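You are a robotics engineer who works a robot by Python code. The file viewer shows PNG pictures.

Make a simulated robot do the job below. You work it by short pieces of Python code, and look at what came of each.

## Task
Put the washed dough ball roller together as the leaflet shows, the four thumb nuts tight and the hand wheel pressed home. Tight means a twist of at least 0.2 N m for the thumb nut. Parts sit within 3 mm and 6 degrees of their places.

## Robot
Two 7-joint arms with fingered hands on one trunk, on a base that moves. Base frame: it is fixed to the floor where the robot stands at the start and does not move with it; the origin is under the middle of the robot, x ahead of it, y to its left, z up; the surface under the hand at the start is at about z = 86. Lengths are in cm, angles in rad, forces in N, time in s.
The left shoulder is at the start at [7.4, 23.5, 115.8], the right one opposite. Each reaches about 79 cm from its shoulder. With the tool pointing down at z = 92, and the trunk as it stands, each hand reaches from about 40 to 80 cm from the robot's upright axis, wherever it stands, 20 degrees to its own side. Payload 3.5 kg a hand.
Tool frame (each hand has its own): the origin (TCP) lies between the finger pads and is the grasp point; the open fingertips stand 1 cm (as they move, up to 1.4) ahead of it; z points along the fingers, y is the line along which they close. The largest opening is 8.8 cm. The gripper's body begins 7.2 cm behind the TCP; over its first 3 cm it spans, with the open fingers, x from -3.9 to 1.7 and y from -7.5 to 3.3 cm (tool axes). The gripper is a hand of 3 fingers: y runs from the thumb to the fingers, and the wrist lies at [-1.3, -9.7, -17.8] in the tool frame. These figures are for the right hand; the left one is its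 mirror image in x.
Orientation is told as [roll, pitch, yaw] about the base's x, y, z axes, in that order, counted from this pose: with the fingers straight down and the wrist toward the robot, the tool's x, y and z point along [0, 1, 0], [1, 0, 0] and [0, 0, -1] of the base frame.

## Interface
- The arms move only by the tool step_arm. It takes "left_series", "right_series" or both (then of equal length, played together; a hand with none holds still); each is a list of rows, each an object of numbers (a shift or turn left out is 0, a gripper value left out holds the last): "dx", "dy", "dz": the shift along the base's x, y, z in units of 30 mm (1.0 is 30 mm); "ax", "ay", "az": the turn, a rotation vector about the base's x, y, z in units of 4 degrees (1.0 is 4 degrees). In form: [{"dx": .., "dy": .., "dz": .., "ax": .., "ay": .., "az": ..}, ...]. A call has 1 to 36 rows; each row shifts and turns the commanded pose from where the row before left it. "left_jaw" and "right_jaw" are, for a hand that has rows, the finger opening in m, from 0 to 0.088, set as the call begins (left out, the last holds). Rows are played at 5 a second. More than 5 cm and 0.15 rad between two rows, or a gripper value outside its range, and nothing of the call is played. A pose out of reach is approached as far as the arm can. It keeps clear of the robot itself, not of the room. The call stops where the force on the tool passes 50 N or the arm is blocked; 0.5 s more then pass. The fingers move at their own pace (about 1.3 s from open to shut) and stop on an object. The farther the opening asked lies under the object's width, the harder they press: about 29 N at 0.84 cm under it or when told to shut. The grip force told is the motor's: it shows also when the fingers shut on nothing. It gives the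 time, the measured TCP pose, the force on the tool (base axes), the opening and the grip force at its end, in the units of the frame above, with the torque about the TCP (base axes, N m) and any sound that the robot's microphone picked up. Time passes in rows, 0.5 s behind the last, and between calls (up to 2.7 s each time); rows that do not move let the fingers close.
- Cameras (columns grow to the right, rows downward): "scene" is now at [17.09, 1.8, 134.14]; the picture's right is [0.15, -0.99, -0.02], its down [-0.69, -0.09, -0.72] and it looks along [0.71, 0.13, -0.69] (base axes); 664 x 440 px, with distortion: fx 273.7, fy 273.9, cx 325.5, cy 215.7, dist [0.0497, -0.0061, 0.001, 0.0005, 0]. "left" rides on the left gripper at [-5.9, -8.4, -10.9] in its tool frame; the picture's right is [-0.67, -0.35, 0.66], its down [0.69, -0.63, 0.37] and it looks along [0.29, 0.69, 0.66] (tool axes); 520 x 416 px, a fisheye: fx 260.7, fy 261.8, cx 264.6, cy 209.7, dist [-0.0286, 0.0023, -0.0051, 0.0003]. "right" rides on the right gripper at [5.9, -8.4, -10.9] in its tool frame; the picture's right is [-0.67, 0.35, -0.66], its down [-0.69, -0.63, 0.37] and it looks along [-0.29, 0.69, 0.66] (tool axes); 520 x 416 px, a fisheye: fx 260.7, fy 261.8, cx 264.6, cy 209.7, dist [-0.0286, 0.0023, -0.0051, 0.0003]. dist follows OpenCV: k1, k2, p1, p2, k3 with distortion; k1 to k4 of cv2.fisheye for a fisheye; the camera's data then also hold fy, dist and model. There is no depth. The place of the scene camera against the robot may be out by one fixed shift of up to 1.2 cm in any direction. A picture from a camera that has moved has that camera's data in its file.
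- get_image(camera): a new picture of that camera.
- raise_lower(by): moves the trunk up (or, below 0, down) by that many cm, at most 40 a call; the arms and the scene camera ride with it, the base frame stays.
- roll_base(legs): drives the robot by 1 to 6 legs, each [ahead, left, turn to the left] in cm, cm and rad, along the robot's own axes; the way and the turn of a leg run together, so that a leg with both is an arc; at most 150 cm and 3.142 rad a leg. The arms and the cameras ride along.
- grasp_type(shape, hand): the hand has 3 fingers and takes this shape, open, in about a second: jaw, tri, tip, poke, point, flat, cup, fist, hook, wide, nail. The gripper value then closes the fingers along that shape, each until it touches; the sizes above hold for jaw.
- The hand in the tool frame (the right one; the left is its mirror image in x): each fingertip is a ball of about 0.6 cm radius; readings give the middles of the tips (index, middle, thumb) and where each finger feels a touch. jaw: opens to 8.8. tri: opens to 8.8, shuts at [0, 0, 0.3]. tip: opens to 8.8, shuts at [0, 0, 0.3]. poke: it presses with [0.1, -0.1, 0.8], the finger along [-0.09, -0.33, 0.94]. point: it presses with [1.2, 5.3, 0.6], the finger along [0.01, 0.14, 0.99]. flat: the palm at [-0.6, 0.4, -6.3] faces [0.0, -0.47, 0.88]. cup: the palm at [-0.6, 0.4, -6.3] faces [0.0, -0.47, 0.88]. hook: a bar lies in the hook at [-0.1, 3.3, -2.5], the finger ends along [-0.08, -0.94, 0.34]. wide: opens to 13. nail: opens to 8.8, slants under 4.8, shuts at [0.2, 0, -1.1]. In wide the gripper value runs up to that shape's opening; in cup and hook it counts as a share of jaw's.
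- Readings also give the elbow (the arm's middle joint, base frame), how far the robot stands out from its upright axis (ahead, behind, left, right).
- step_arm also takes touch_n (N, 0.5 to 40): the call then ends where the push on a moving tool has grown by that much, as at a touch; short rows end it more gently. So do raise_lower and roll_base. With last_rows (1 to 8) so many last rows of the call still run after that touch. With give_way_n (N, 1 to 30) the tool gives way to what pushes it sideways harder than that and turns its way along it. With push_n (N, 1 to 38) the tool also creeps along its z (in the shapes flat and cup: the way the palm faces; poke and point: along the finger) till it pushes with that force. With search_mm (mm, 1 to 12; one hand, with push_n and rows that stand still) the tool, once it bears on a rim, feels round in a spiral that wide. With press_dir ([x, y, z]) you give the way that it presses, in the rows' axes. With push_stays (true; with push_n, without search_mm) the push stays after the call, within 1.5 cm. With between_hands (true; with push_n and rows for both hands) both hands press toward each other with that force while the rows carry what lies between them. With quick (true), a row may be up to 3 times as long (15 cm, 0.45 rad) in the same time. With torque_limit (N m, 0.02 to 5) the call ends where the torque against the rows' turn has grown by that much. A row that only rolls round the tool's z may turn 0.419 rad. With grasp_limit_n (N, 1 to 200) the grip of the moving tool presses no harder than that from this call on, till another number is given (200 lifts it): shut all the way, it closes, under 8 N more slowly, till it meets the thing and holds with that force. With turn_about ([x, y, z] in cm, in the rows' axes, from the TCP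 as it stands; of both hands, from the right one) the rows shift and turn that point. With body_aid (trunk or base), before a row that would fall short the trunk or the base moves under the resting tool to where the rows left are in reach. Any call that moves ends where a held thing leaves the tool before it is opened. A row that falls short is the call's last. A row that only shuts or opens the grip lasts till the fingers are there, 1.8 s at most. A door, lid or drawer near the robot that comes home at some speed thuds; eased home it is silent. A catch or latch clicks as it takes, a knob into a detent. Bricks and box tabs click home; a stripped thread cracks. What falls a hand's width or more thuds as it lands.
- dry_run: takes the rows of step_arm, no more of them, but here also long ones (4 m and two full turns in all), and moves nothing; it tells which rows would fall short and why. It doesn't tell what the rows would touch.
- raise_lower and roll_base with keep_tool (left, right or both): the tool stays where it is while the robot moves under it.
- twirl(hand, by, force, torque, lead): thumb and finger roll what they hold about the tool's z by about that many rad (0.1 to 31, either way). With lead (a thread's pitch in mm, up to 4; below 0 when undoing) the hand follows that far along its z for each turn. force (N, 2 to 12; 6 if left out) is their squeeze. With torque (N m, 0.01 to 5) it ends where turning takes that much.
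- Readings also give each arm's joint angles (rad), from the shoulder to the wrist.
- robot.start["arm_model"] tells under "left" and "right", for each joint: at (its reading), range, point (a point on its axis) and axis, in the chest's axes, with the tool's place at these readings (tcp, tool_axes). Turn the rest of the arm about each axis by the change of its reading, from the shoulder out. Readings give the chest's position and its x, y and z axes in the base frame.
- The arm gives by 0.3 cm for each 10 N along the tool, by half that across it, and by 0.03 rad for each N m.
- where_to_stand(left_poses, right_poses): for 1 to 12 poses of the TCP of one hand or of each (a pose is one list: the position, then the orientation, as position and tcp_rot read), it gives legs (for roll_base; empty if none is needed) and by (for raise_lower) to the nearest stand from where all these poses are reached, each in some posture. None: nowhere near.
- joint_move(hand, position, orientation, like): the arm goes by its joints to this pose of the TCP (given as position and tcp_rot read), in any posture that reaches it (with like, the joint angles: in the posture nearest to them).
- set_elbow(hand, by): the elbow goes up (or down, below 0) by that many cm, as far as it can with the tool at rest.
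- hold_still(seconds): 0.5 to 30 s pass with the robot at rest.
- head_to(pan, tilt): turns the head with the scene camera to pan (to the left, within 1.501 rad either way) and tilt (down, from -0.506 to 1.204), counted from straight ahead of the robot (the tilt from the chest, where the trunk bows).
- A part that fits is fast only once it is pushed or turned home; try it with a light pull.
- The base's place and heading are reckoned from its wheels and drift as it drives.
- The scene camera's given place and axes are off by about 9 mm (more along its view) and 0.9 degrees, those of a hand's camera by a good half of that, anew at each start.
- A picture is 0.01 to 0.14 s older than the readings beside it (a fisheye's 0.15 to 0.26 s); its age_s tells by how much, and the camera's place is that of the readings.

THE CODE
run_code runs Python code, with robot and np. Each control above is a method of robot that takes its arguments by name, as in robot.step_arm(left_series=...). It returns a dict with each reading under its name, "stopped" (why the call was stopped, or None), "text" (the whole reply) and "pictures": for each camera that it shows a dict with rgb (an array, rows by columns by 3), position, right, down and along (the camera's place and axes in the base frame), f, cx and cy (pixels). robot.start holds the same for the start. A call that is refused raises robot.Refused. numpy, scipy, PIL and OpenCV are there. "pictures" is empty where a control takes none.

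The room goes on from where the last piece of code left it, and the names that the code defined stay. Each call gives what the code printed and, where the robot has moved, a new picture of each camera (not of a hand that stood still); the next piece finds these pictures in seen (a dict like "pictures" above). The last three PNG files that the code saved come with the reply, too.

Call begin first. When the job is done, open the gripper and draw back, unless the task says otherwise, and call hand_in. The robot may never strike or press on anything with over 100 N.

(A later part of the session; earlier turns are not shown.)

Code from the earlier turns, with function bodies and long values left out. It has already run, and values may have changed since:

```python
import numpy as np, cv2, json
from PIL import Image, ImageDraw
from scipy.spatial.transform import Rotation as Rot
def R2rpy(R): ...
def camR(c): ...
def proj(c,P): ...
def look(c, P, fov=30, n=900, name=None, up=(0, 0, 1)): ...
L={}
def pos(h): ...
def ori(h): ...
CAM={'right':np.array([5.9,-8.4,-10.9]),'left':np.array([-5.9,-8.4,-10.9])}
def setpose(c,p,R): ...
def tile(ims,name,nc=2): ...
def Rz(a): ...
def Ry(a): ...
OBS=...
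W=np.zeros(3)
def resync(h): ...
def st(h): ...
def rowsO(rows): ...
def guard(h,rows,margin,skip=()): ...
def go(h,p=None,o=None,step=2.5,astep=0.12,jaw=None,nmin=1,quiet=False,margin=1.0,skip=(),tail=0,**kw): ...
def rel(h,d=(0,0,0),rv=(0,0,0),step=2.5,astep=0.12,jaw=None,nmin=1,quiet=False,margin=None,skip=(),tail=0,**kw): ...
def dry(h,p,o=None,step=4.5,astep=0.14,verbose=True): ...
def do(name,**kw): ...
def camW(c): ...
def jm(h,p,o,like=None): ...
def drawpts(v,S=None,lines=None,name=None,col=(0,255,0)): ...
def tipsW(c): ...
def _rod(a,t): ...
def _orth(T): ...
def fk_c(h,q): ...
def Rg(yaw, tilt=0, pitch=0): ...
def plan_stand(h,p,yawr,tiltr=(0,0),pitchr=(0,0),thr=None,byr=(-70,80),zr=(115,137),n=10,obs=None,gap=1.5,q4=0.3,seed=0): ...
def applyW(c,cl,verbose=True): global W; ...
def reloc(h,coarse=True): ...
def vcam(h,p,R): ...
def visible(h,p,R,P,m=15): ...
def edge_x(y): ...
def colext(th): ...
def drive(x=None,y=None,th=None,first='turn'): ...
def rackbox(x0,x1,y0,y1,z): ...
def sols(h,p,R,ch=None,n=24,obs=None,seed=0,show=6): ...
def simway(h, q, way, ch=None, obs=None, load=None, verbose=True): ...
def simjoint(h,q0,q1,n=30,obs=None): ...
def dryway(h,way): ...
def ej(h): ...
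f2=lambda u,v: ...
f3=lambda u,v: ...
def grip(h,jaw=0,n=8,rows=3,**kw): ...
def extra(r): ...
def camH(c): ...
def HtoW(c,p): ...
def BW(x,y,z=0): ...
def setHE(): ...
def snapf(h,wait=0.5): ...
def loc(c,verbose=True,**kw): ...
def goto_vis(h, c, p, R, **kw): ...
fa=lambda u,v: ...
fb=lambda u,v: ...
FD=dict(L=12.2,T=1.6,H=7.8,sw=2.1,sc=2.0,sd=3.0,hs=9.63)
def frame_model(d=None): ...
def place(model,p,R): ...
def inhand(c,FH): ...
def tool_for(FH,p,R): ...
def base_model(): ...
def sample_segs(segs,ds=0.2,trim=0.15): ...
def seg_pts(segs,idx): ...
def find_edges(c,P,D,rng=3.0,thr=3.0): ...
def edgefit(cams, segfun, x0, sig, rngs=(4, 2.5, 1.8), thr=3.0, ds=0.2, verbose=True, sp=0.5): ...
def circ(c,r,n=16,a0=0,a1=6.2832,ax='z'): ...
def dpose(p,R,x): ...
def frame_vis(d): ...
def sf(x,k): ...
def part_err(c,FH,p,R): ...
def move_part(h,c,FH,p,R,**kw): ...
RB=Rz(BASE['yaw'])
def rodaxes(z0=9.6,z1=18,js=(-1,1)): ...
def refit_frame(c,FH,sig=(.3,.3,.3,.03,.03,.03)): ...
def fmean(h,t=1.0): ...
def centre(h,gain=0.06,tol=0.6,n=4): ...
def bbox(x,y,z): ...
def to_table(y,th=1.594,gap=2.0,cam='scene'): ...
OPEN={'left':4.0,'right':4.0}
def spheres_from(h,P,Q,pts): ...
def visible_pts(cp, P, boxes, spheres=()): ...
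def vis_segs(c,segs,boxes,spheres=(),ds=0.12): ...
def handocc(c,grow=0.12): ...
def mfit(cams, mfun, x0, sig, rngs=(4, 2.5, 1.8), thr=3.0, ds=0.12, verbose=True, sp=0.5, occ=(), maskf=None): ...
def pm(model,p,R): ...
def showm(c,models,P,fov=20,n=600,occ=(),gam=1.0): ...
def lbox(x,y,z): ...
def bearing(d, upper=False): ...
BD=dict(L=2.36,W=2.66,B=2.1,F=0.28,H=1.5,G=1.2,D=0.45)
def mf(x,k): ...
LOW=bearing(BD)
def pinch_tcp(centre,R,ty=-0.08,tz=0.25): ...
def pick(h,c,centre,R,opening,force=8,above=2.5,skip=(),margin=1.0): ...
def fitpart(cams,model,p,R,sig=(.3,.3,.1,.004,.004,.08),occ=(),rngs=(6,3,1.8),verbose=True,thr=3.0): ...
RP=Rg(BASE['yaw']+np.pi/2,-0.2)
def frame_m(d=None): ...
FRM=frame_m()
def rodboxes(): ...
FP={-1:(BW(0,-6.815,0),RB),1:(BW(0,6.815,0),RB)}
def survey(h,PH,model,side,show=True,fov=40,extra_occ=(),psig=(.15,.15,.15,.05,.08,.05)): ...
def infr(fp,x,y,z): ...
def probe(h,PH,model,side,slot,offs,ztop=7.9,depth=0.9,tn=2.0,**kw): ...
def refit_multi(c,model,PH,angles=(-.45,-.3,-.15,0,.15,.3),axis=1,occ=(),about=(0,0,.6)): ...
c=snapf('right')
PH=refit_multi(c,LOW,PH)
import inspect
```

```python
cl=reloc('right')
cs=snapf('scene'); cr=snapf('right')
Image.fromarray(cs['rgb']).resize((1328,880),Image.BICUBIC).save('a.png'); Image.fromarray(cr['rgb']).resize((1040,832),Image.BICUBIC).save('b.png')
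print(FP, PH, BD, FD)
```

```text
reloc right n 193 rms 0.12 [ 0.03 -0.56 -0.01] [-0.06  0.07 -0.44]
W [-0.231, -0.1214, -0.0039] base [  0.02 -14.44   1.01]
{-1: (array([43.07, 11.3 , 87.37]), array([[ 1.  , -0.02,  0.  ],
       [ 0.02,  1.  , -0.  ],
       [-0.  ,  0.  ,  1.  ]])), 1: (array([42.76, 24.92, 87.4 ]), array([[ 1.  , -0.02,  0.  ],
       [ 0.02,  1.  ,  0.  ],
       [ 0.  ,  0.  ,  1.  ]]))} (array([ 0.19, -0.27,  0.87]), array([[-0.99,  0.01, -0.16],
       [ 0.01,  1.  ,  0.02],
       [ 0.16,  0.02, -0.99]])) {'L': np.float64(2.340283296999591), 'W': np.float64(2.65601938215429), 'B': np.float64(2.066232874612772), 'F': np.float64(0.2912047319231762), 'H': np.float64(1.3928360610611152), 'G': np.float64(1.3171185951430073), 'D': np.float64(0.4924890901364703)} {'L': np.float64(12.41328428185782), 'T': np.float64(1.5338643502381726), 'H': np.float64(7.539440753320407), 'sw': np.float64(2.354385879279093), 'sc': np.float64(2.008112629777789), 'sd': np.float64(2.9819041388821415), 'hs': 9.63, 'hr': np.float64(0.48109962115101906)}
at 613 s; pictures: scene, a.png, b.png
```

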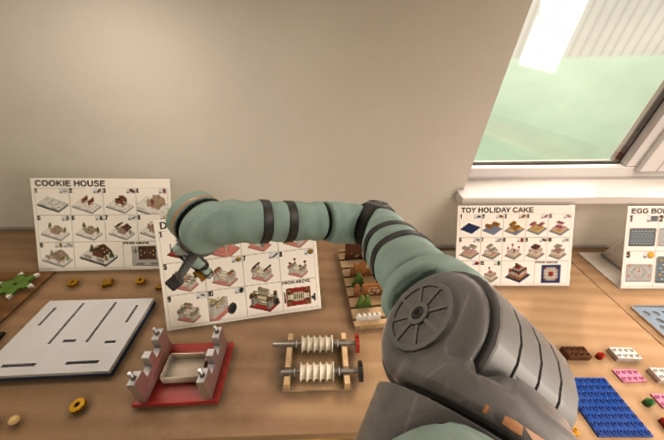

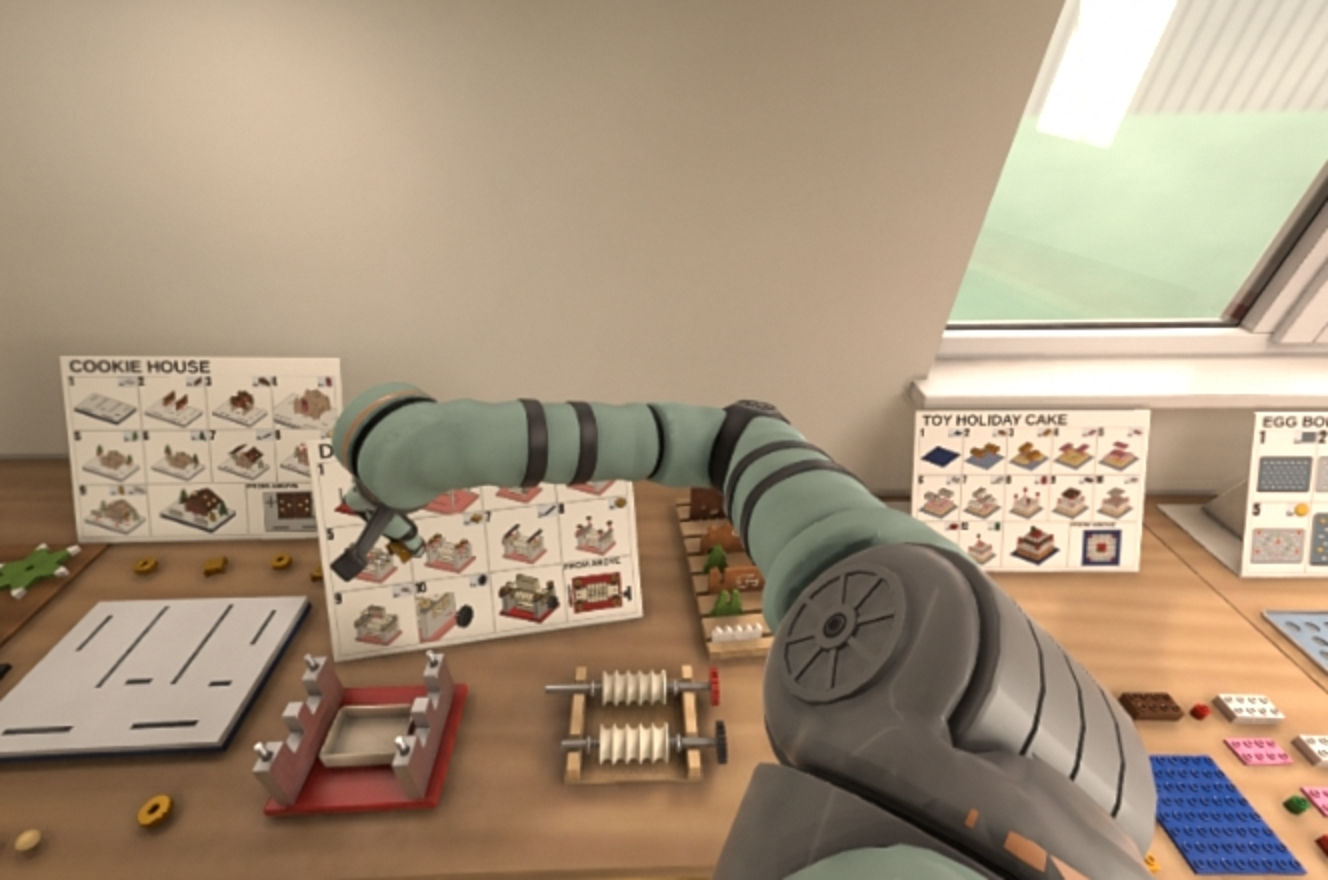

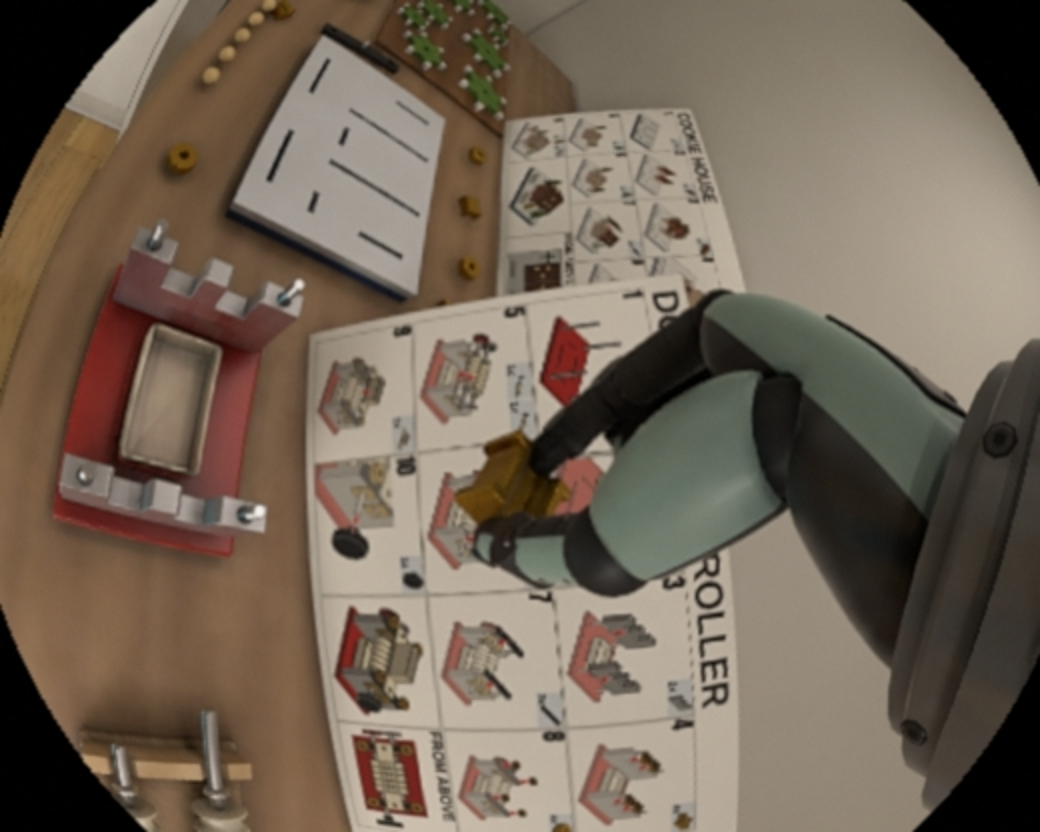

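```python
resync('right'); resync('left')
pt,Rt=tool_for(PH,infr(FP[-1],2.0,0,11),FP[-1][1]@Rz(np.pi/2)@Rz(-np.pi/2))
print(pt,R2rpy(Rt))
print(R2rpy(RP), inhand(dict(tcp=pos('right'),R=ori('right')),PH))
dry('right',(45,11,106),RP)
for yaw in (0.3,0.6,0.9):
    R=Rg(yaw); p=np.array([26,11,103])-R@CAM['left']
    print(yaw,p,visible('left',p,R,(45,11.3,95.5)))
    dry('left',p,R)
```

```text
[45.12 11.57 99.27] [-0.16 -0.03  1.59]
[-0.2 -0.   1.6] (array([ 49.23,  10.51, 113.04]), array([[ 0.85,  0.53, -0.02],
       [-0.53,  0.85,  0.04],
       [ 0.04, -0.02,  1.  ]]))
['every row is in reach'] ((8.8, 'FR', 29), np.float64(0.0), array([ 0.51,  1.03, -0.61,  2.04,  1.16, -1.33,  0.64]))
0.3 [32.28 19.12 92.1 ] (np.True_, array([292.02,  42.82]))
['every row is in reach'] ((2.7, 'fL', 27), np.float64(0.001), array([ 1.27,  0.22, -1.74,  1.27,  0.87, -0.74,  1.35]))
0.6 [29.6  20.61 92.1 ] (False, array([351.59,   6.39]))
['every row is in reach'] ((3.3, 'fL', 27), np.float64(0.0), array([ 1.26,  0.26, -1.76,  1.39,  0.82, -1.01,  1.8 ]))
0.9 [26.6  21.25 92.1 ] (False, array([417.78, -14.81]))
['every row is in reach'] ((6.6, 'fL', 27), np.float64(0.0), array([ 1.28,  0.28, -1.8 ,  1.48,  0.91, -1.28,  2.2 ]))
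at 613 s; pictures: scene
```

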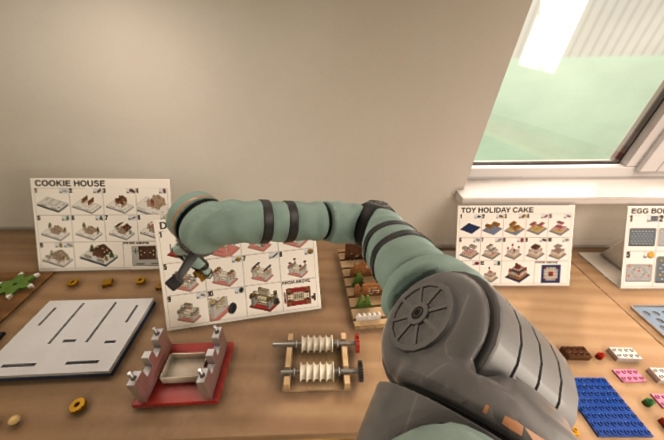

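```python
go('right',(45,11.5,104),RP)
for yaw,pit in ((0.1,0.25),(0.2,0.2),(0.3,0.25)):
    R=Rg(yaw,0,pit); p=np.array([24,11.2,103])-R@CAM['left']
    print(yaw,p,visible('left',p,R,(45,11.3,95.5)))
    dry('left',p,R)
```

```text
right p [ 44.92  11.35 104.06] rpy [-0.2, -0.004, 1.599] F [-0.3, 1.0, -1.0] T [0.02, -0.01, 0.03] w 1.71 gf 7.7 cl (7.2, 'FR', 29)
0.1 [34.19 18.15 94.52] (np.True_, array([300.13, 107.75]))
['every row is in reach'] ((4.7, 'fL', 29), np.float64(0.0), array([ 1.22,  0.3 , -1.71,  1.36,  0.39, -0.52,  1.45]))
0.2 [33.02 19.05 93.99] (np.True_, array([307.86,  83.24]))
['every row is in reach'] ((3.7, 'fL', 29), np.float64(0.0), array([ 1.23,  0.31, -1.72,  1.39,  0.46, -0.64,  1.53]))
0.3 [32.61 20.04 94.52] (np.True_, array([334.97,  76.74]))
['every row is in reach'] ((2.8, 'fL', 29), np.float64(0.0), array([ 1.21,  0.33, -1.73,  1.44,  0.36, -0.75,  1.73]))
at 614 s; pictures: scene, right
```

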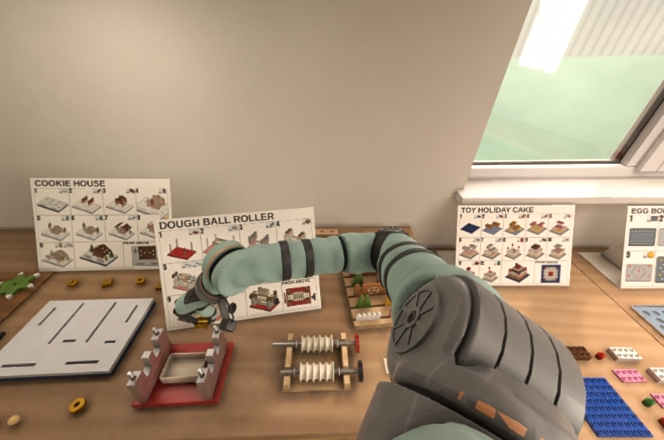

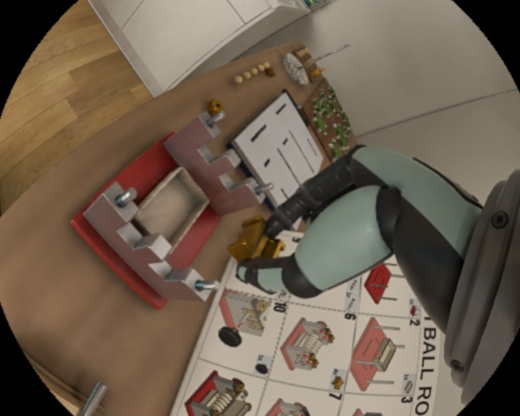

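```python
RLo=Rg(0.1,0,0.25); pLo=np.array([24,11.2,103])-RLo@CAM['left']
go('left',pLo+[-3,0,8],RLo,jaw=2); go('left',pLo,RLo,step=1.5)
c=loc(snapf('right'),verbose=False)
move_part('right',c,PH,infr(FP[-1],2.0,0,8.3),FP[-1][1],step=0.8,margin=0.0)
c,PH,fp=survey('right',PH,LOW,-1)
cl=snapf('left'); cl2=loc(cl)
part=pm(LOW,*inhand(c,PH))
showm(cl2,[part,pm(FRM,*fp)],infr(fp,2,0,8),22,900,occ=rodboxes()).save('b.png')
```

```text
left p [ 30.96  18.19 102.49] rpy [0.0, -0.251, 0.104] F [0.2, 1.4, 0.0] T [0.0, 0.0, -0.01] w 1.83 gf 0.1 cl (9.1, 'NL', 29)
left p [34.14 18.11 94.67] rpy [-0.001, -0.249, 0.097] F [0.2, 0.2, 0.5] T [0.02, 0.01, 0.0] w 1.83 gf 0.1 cl (5.0, 'fR', 29)
right p [45.39 11.66 96.39] rpy [-0.163, -0.026, 1.584] F [0.1, 0.1, -1.0] T [-0.01, 0.02, 0.02] w 1.71 gf 7.6 cl (1.3, 'fR', 29)
mfit n 132 of 172 med|r| 0.46 x [-0.044, 0.014, -0.013, 0.018, 0.015, 0.008]
mfit n 525 of 561 med|r| 0.23 x [0.025, 0.007, -0.031, 0.004, 0.002, 0.002]
   part in frame [2.06 0.14 8.22] [0.013, 0.013, 0.007] F [-0.19, 0.02, -0.35]
locate n 146 rms 0.16 dp [0.1  0.01 0.02] dr(deg) [-0.08 -0.02 -0.  ]
at 623 s; pictures: scene, right, left, a.png, b.png
```

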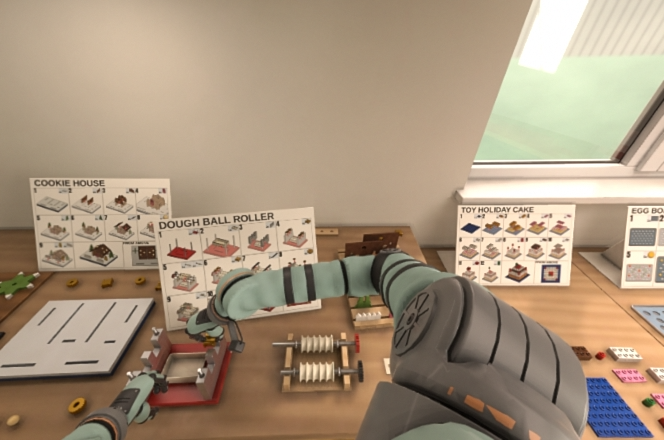

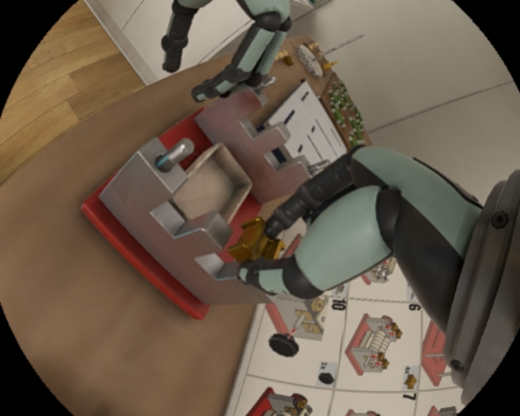

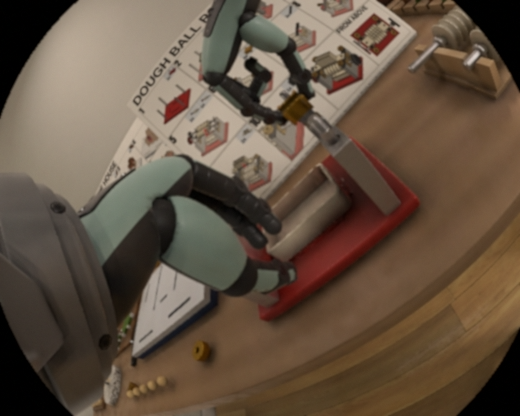

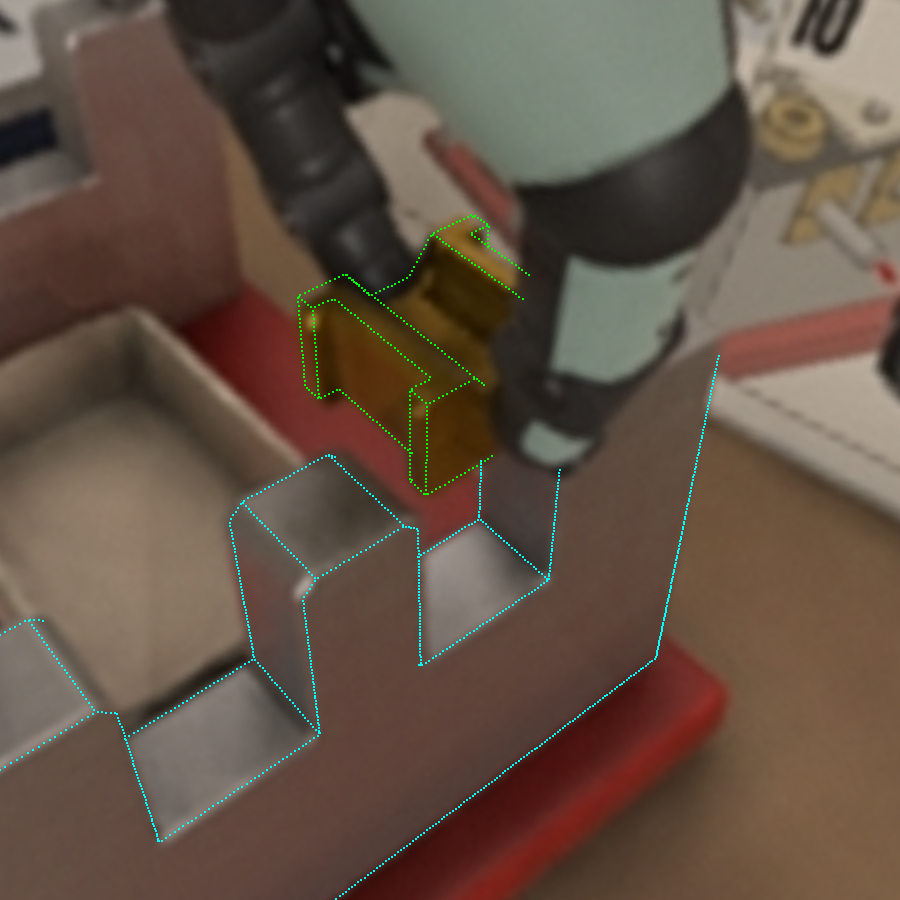

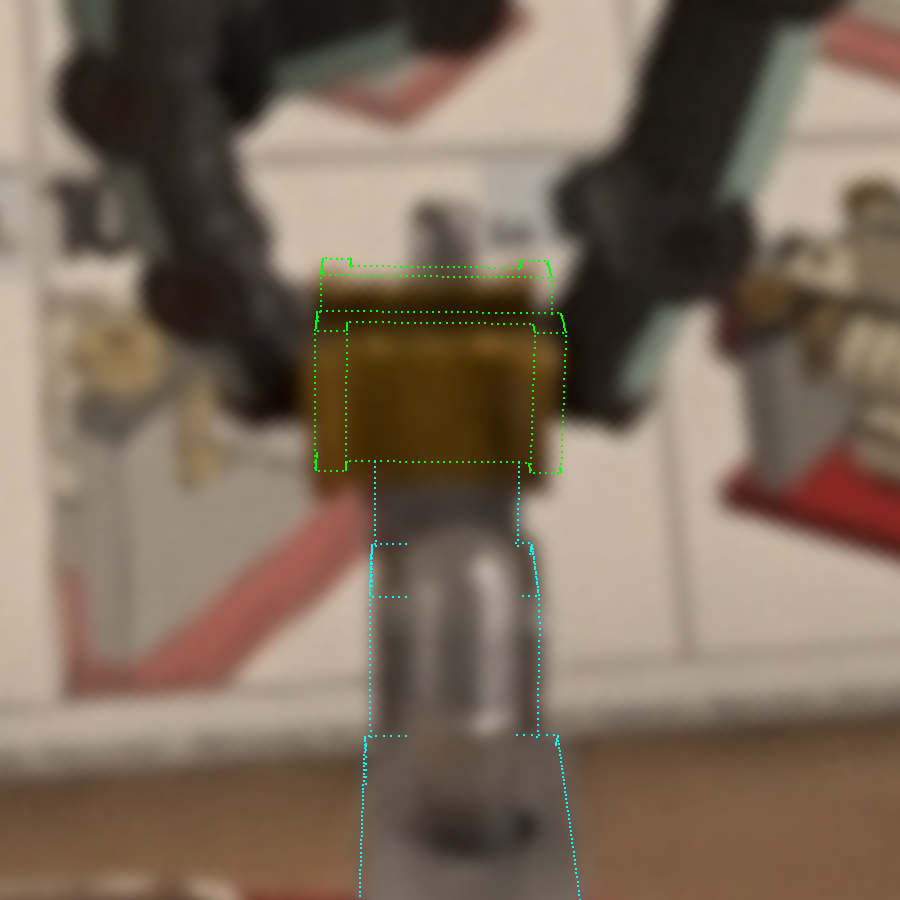

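```python
def to_frame(c,fp):
    d=setpose(c,fp[1].T@(c['position']-fp[0]),fp[1].T@camR(c))
    if 'tcp' in c: d['tcp']=fp[1].T@(c['tcp']-fp[0]); d['R']=fp[1].T@c['R']
    return d
pp=inhand(c,PH); part=pm(LOW,*pp)
fpl=fitpart([cl2],FRM,*fp,sig=(.1,.1,.08,.003,.003,.01),occ=part[1]+rodboxes(),rngs=(3,2,1.8))
cF=to_frame(c,fp); lF=to_frame(cl2,fpl)
p0=fp[1].T@(pp[0]-fp[0]); Q0=fp[1].T@pp[1]
def mf2(x,k):
    d=dict(BD); 
    for key in d: d[key]=BD[key]*(1+x[6])
    return pm(bearing(d),*dpose(p0+np.array([.1,.15,-.2]),Q0,x))
occF=FRM[1]+[lbox((i*4.815-.4,i*4.815+.4),(-.4,.4),(0,9.7)) for i in(-1,1)]
x=mfit([cF,lF],mf2,np.zeros(7),(.3,.3,.3,.05,.05,.05,.05),occ=occF,rngs=(3,2.5,1.8,1.8))
print(dpose(p0+np.array([.1,.15,-.2]),Q0,x),x[6])
tile([showm(cF,[mf2(x,0),FRM],(2,0,8),25,700,occ=occF),showm(lF,[mf2(x,0),FRM],(2,0,8),18,700,occ=occF)],'a.png')
```

```text
mfit n 280 of 298 med|r| 0.41 x [-0.085, -0.035, -0.001, -0.001, -0.001, 0.001]
mfit n 325 of 372 med|r| 0.50 x [-0.002, -0.039, 0.032, -0.016, -0.011, 0.011, 0.002]
(array([2.16, 0.25, 8.05]), array([[ 1.  , -0.02,  0.  ],
       [ 0.02,  1.  ,  0.  ],
       [-0.  , -0.  ,  1.  ]])) 0.002091689237567524
at 623 s; pictures: a.png
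```

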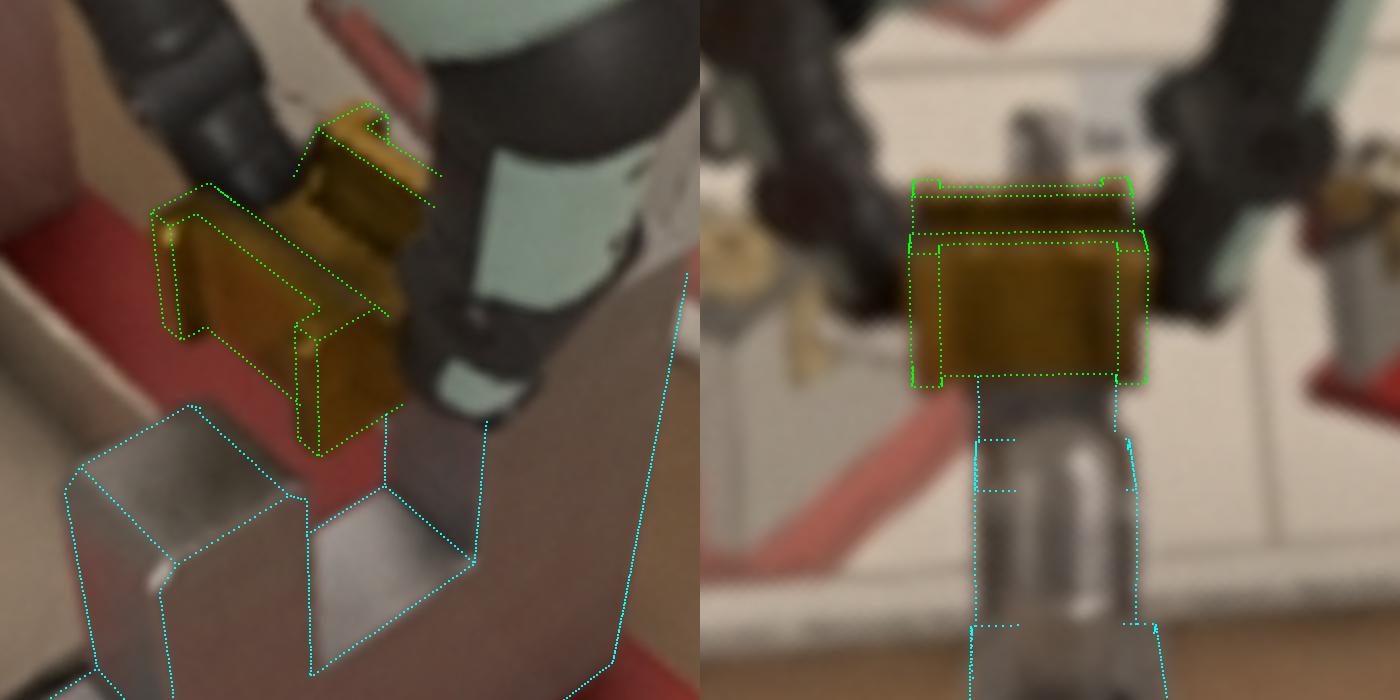

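```python
pF,QF=dpose(p0+np.array([.1,.15,-.2]),Q0,x)
PH=(cF['R'].T@(pF-cF['tcp']),cF['R'].T@QF); print(PH[0],c['tips'])
def occframe(): return FRM[1]+[lbox((i*4.815-.4,i*4.815+.4),(-.4,.4),(0,9.7)) for i in(-1,1)]
def survey2(h,o,PH,model,side,show=True,extra=(),psig=(.12,.12,.12,.04,.06,.04)):
    # both cameras, each tied to the frame
    c=loc(snapf(h),verbose=False); c2=loc(snapf(o,0),verbose=False)
    pp=inhand(c,PH); part=pm(model,*pp); oc=part[1]+rodboxes()+[(FP[side][0]+FP[side][1]@b[0],FP[side][1]@b[1],b[2]) for b in extra]
    f1=fitpart([c],FRM,*FP[side],sig=(.15,.15,.08,.004,.004,.015),occ=oc,rngs=(4,2.5,1.8),verbose=False)
    f2=fitpart([c2],FRM,*f1,sig=(.1,.1,.08,.003,.003,.01),occ=oc,rngs=(3,2,1.8),verbose=False)
    a=to_frame(c,f1); b=to_frame(c2,f2); oc=occframe()+list(extra)
    p,Q=fitpart([a,b],model,*inhand(a,PH),sig=psig,occ=oc,rngs=(3,2.5,1.8),verbose=False)
    PH=(a['R'].T@(p-a['tcp']),a['R'].T@Q)
    print('   part in frame',p,np.round(Rot.from_matrix(Q).as_rotvec(),3).tolist(),'PH',PH[0],'F',L.get(h+'_mean force'))
    if show: m=pm(model,p,Q); tile([showm(a,[m,FRM],p+[0,0,.2],28,700,occ=oc),showm(b,[m,FRM],p+[0,0,.2],20,700,occ=oc)],'a.png')
    return c,PH,f1
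move_part('right',c,PH,infr(fp,2.0,0,7.85),fp[1],step=0.2,margin=None)
c,PH,fp=survey2('right','left',PH,LOW,-1)
```

```text
[ 0.17 -0.15  1.06] [[ 0.13  1.47  0.44]
 [-0.67 -0.18 -4.84]
 [-0.01 -1.65  0.22]]
right p [45.1  11.18 96.43] rpy [-0.159, -0.026, 1.57] F [1.4, 0.1, -0.2] T [-0.02, 0.01, 0.0] w 1.7 gf 7.1 cl (1.1, 'fR', 29)
   part in frame [1.94 0.02 7.84] [0.001, -0.01, -0.026] PH [ 0.2  -0.12  1.09] F [-0.2, 0.17, -0.69]
at 624 s; pictures: scene, a.png
```

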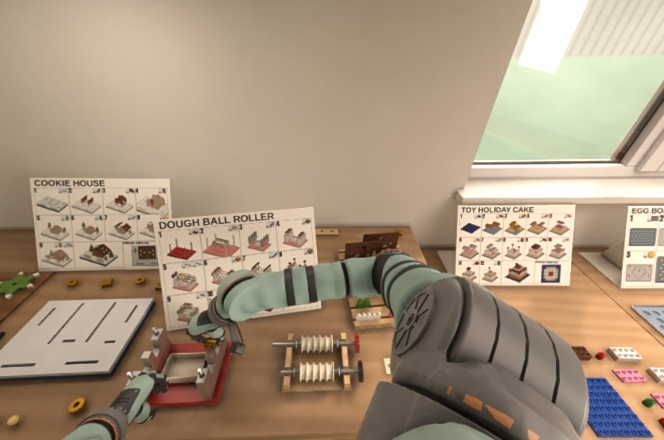

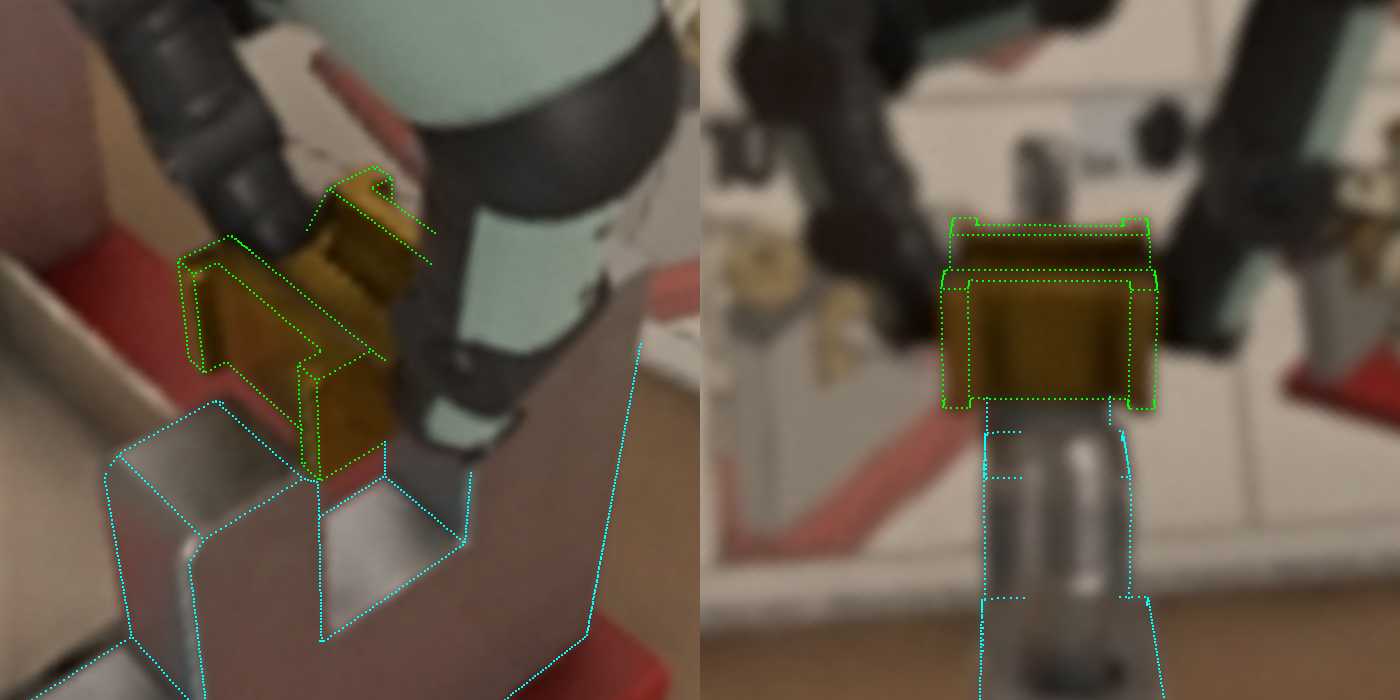

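```python
rel('right',(0.04,-0.01,0),(0,0,0.015),quiet=True)
r=rel('right',(0,0,-1.2),step=0.06,touch_n=2.5)
c,PH,fp=survey2('right','left',PH,LOW,-1)
```

```text
>> stopped in row 14 (right hand): the force on the tool changed by as much as was asked; the commanded pose now lies on the row's line, as far along as the tool got
right p [45.28 11.34 95.53] rpy [-0.158, -0.025, 1.581] F [1.7, 2.3, 0.4] T [0.02, 0.01, 0.04] w 1.52 gf 6.4 cl (0.2, 'fR', 29)
   part in frame [ 1.95 -0.15  7.18] [0.015, 0.119, -0.042] PH [ 0.25 -0.19  0.96] F [1.5, 1.47, 0.34]
at 628 s; pictures: scene, right, a.png
```

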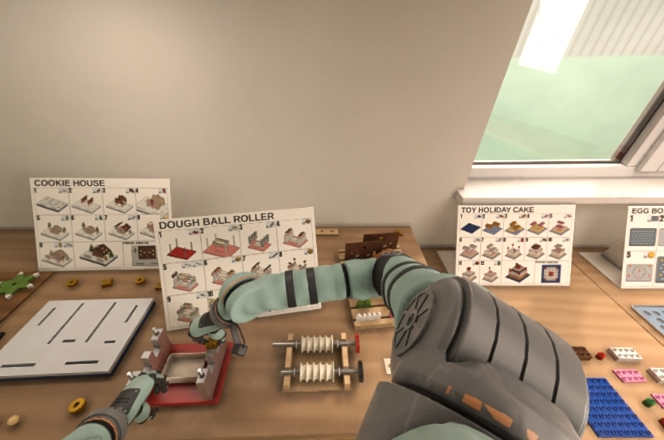

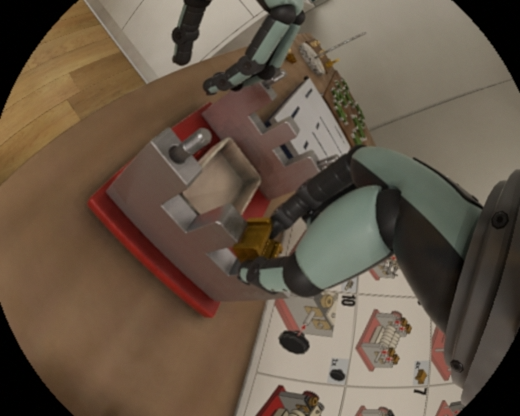

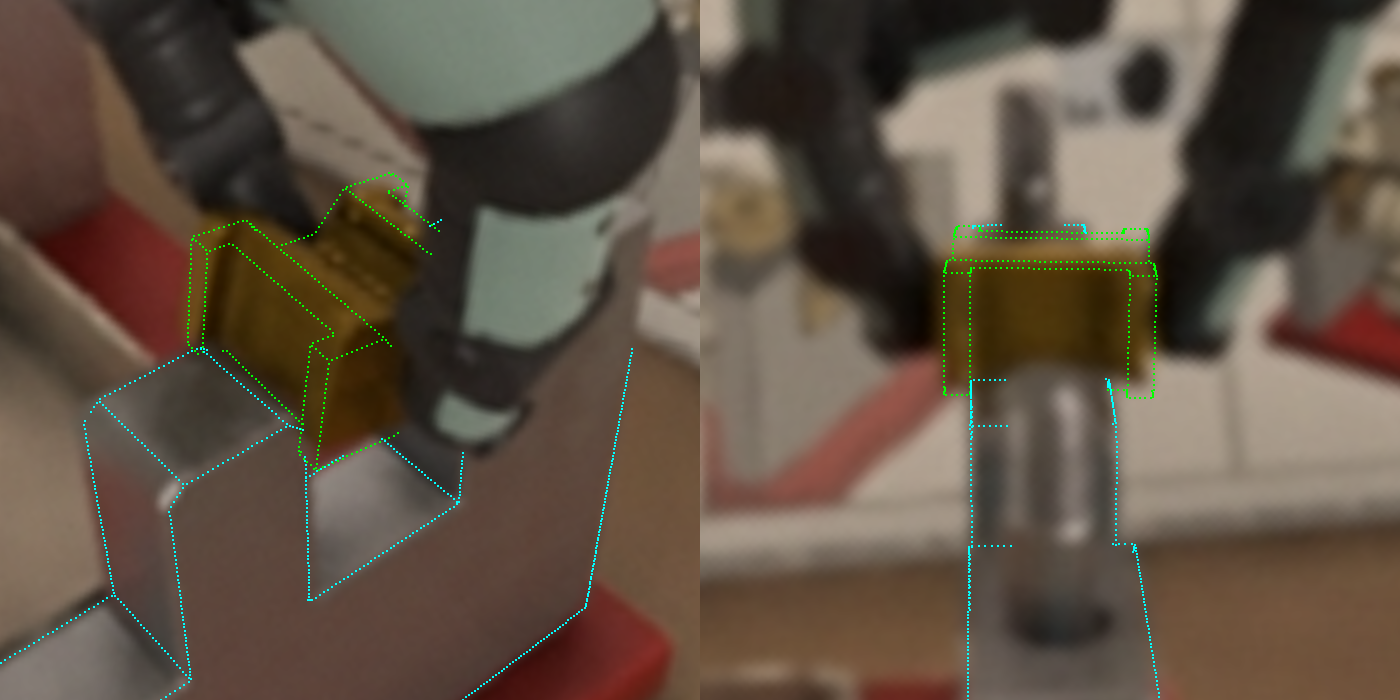

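```python
c=loc(snapf('right'),verbose=False); c2=loc(snapf('left',0),verbose=False)
print(c['tips'])
P=infr(fp,2,0,7.6)
def g(v,gam=0.7): return (255*(v['rgb']/255.)**gam).astype(np.uint8)
tile([g(look(c,P,24,700)),g(look(c2,P,14,700))],'a.png')
r=rel('right',(0,0,0.7),step=0.1)
c,PH,fp=survey2('right','left',PH,LOW,-1,show=False)
c2=loc(snapf('left',0),verbose=False)
tile([g(look(c,P,24,700)),g(look(c2,P,14,700))],'b.png'); print(c['tips'])
```

```text
[[ 0.04  1.55  0.39]
 [-0.67 -0.18 -4.84]
 [ 0.02 -1.61  0.26]]
right p [45.21 11.31 96.15] rpy [-0.158, -0.025, 1.581] F [-0.5, -0.8, -0.3] T [0.0, 0.01, -0.01] w 1.73 gf 7.2 cl (1.0, 'fR', 29)
   part in frame [ 1.94 -0.05  7.78] [0.014, 0.078, -0.031] PH [ 0.25 -0.13  1.04] F [0.23, 0.14, -0.52]
[[ 0.12  1.32  0.34]
 [-0.67 -0.18 -4.84]
 [ 0.06 -1.73  0.2 ]]
at 631 s; pictures: scene, right, a.png, b.png
```

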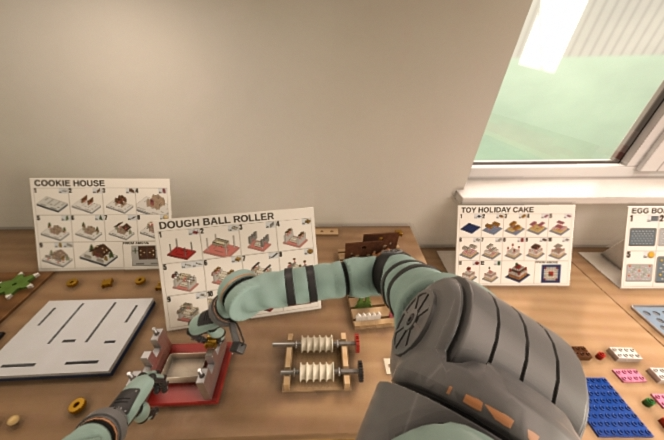

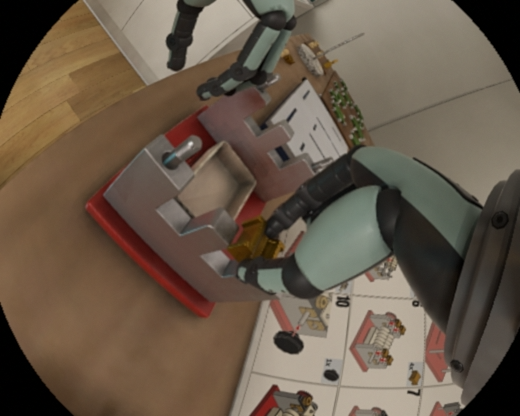

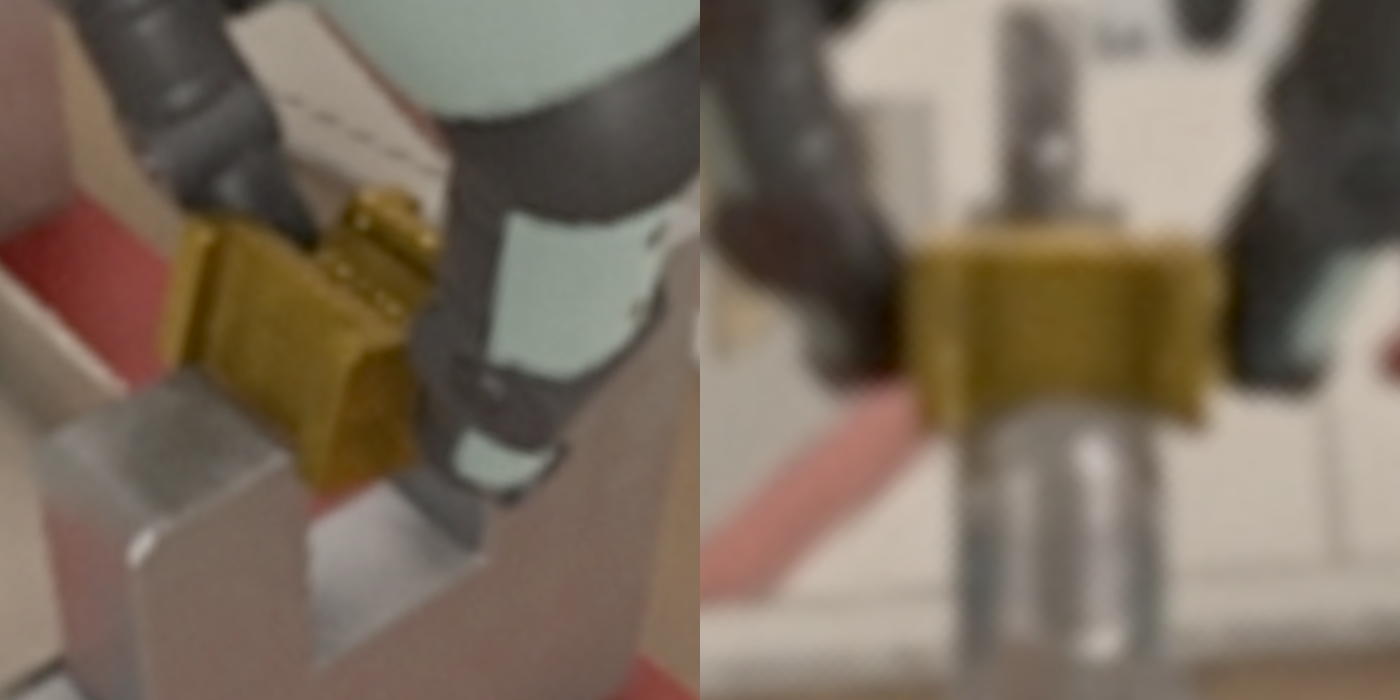

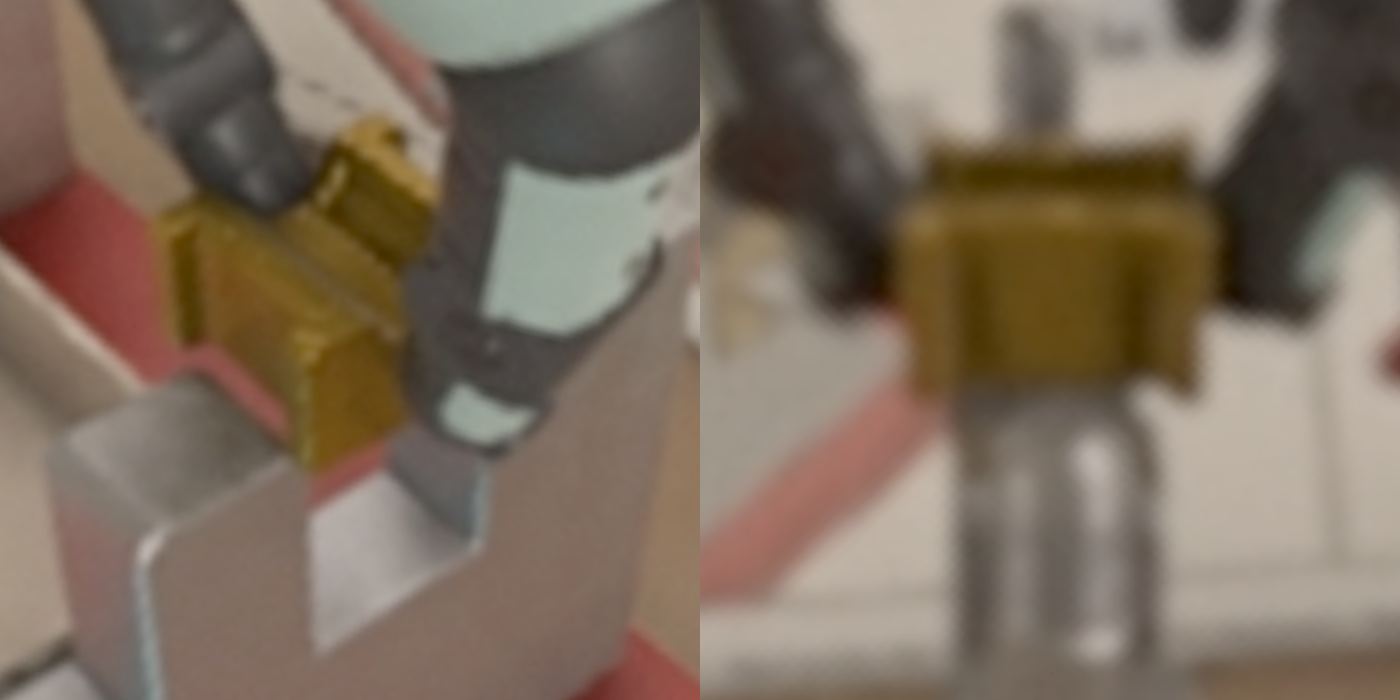

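```python
c,PH,fp=survey2('right','left',PH,LOW,-1,show=False)
p_,Q_=inhand(c,PH)
move_part('right',c,PH,infr(fp,2.03,0.03,7.7),fp[1]@Ry(0.02),step=0.1,margin=None)
F0=fmean('right',2)
c,PH,fp=survey2('right','left',PH,LOW,-1,show=False)
for i in range(4):
    rel('right',(0,0,-0.12),step=0.06,quiet=True)
    f=fmean('right',1.5)-F0; print(i,'dF',f)
    c,PH,fp=survey2('right','left',PH,LOW,-1,show=True)
    if np.linalg.norm(f)>1.0: break
```

```text
part in frame [ 1.91 -0.03  7.79] [0.016, 0.063, -0.025] PH [ 0.25 -0.12  1.03] F [0.19, -0.26, -0.38]
right p [45.17 11.36 96.07] rpy [-0.205, -0.007, 1.605] F [0.5, -0.7, 0.0] T [-0.02, -0.01, -0.02] w 1.73 gf 6.9 cl (0.8, 'fR', 29)
   part in frame [ 2.08 -0.02  7.68] [-0.01, -0.003, 0.005] PH [ 0.23 -0.15  1.08] F [-0.06, -0.01, -0.38]
0 dF [-0.07  0.22  0.27]
   part in frame [2.03 0.02 7.59] [-0.009, -0.004, 0.006] PH [ 0.21 -0.15  1.07] F [0.0, 0.34, -0.38]
1 dF [-0.4  -0.02  0.28]
   part in frame [ 2.   -0.03  7.46] [-0.002, 0.01, 0.011] PH [ 0.21 -0.16  1.04] F [-0.04, 0.19, -0.39]
2 dF [-0.5   0.12 -0.01]
   part in frame [ 2.03 -0.01  7.38] [0.002, 0.012, 0.017] PH [ 0.22 -0.17  1.01] F [0.04, 0.06, -0.73]
3 dF [-0.12  0.51  0.15]
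   part in frame [ 1.97 -0.07  7.28] [-0.007, 0.011, 0.005] PH [ 0.23 -0.16  1.06] F [-0.52, 0.13, -0.21]
at 645 s; pictures: scene, right, a.png
```

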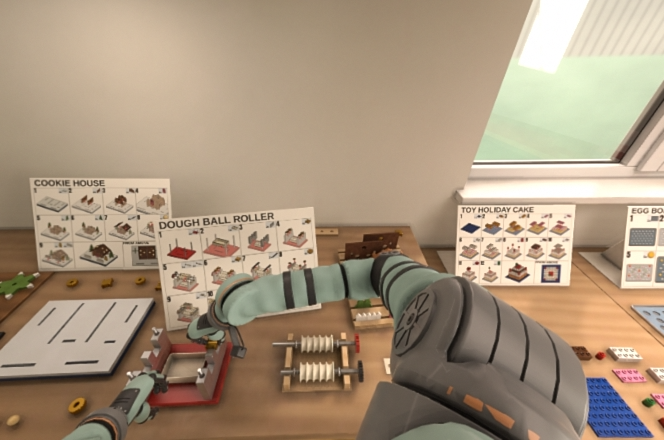

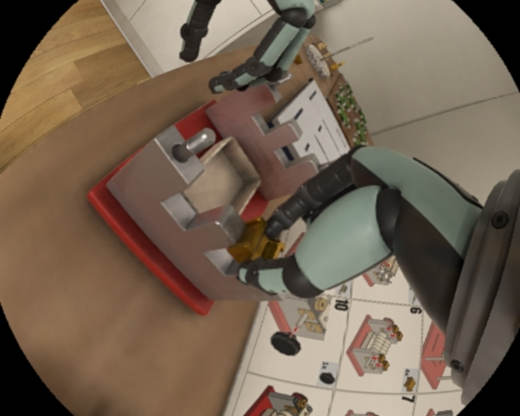

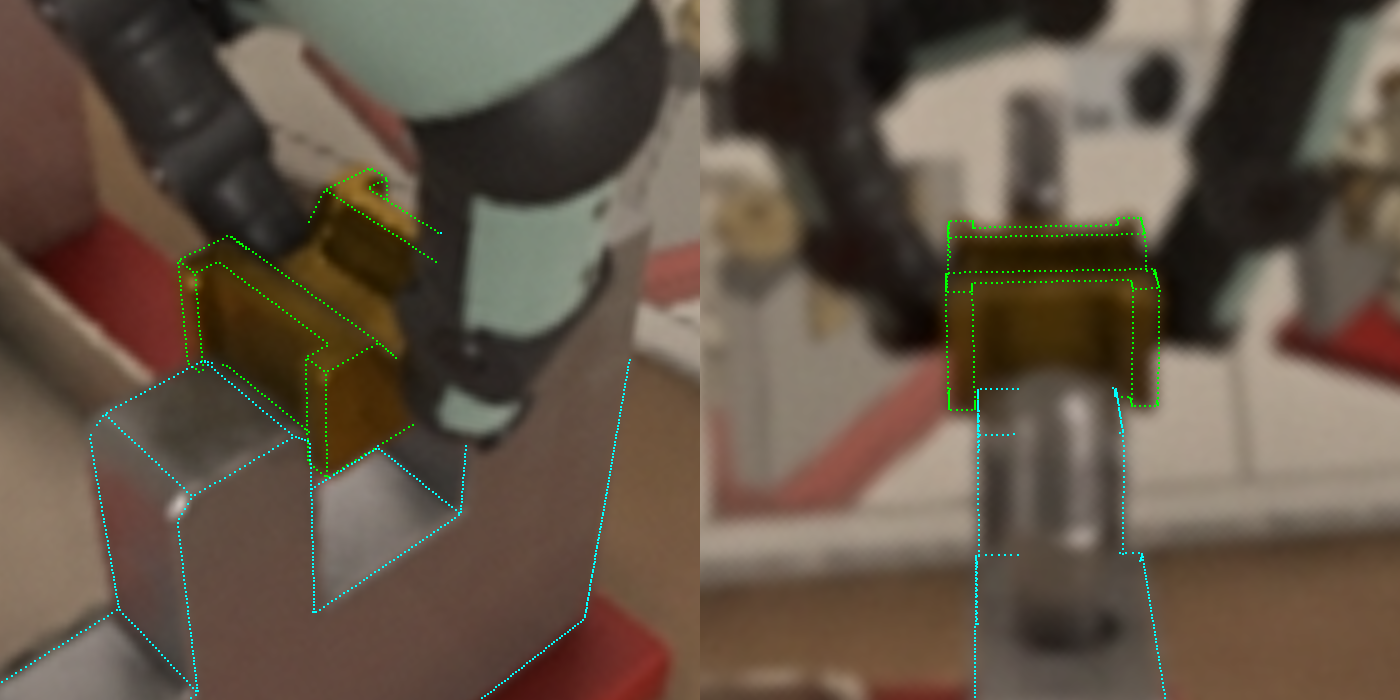

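```python
r=rel('right',(0,0.03,-1.2),step=0.1,touch_n=2.5)
c,PH,fp=survey2('right','left',PH,LOW,-1,show=True)
if not r['stopped']:
    r=rel('right',(0,0,-1.8),step=0.08,touch_n=2.5)
    c,PH,fp=survey2('right','left',PH,LOW,-1,show=True)
```

```text
right p [45.27 11.43 94.67] rpy [-0.205, -0.007, 1.605] F [0.1, -0.4, -0.1] T [0.04, -0.01, 0.03] w 1.6 gf 6.6 cl (-0.2, 'fR', 29)
   part in frame [2.06 0.01 5.98] [-0.006, -0.009, -0.007] PH [ 0.26 -0.15  1.04] F [-0.31, -0.26, -0.69]
  >> stopped in row 21 (right hand): the force on the tool changed by as much as was asked; the commanded pose now lies on the row's line, as far along as the tool got
right p [45.22 11.35 93.11] rpy [-0.205, -0.007, 1.605] F [0.2, -1.2, 2.0] T [0.01, -0.01, -0.02] w 1.58 gf 7.1 cl (-0.2, 'fR', 29)
   part in frame [ 2.06 -0.05  4.62] [0.0, -0.003, -0.014] PH [ 0.24 -0.17  0.97] F [-0.37, -0.19, 0.73]
at 654 s; pictures: scene, right, a.png
```

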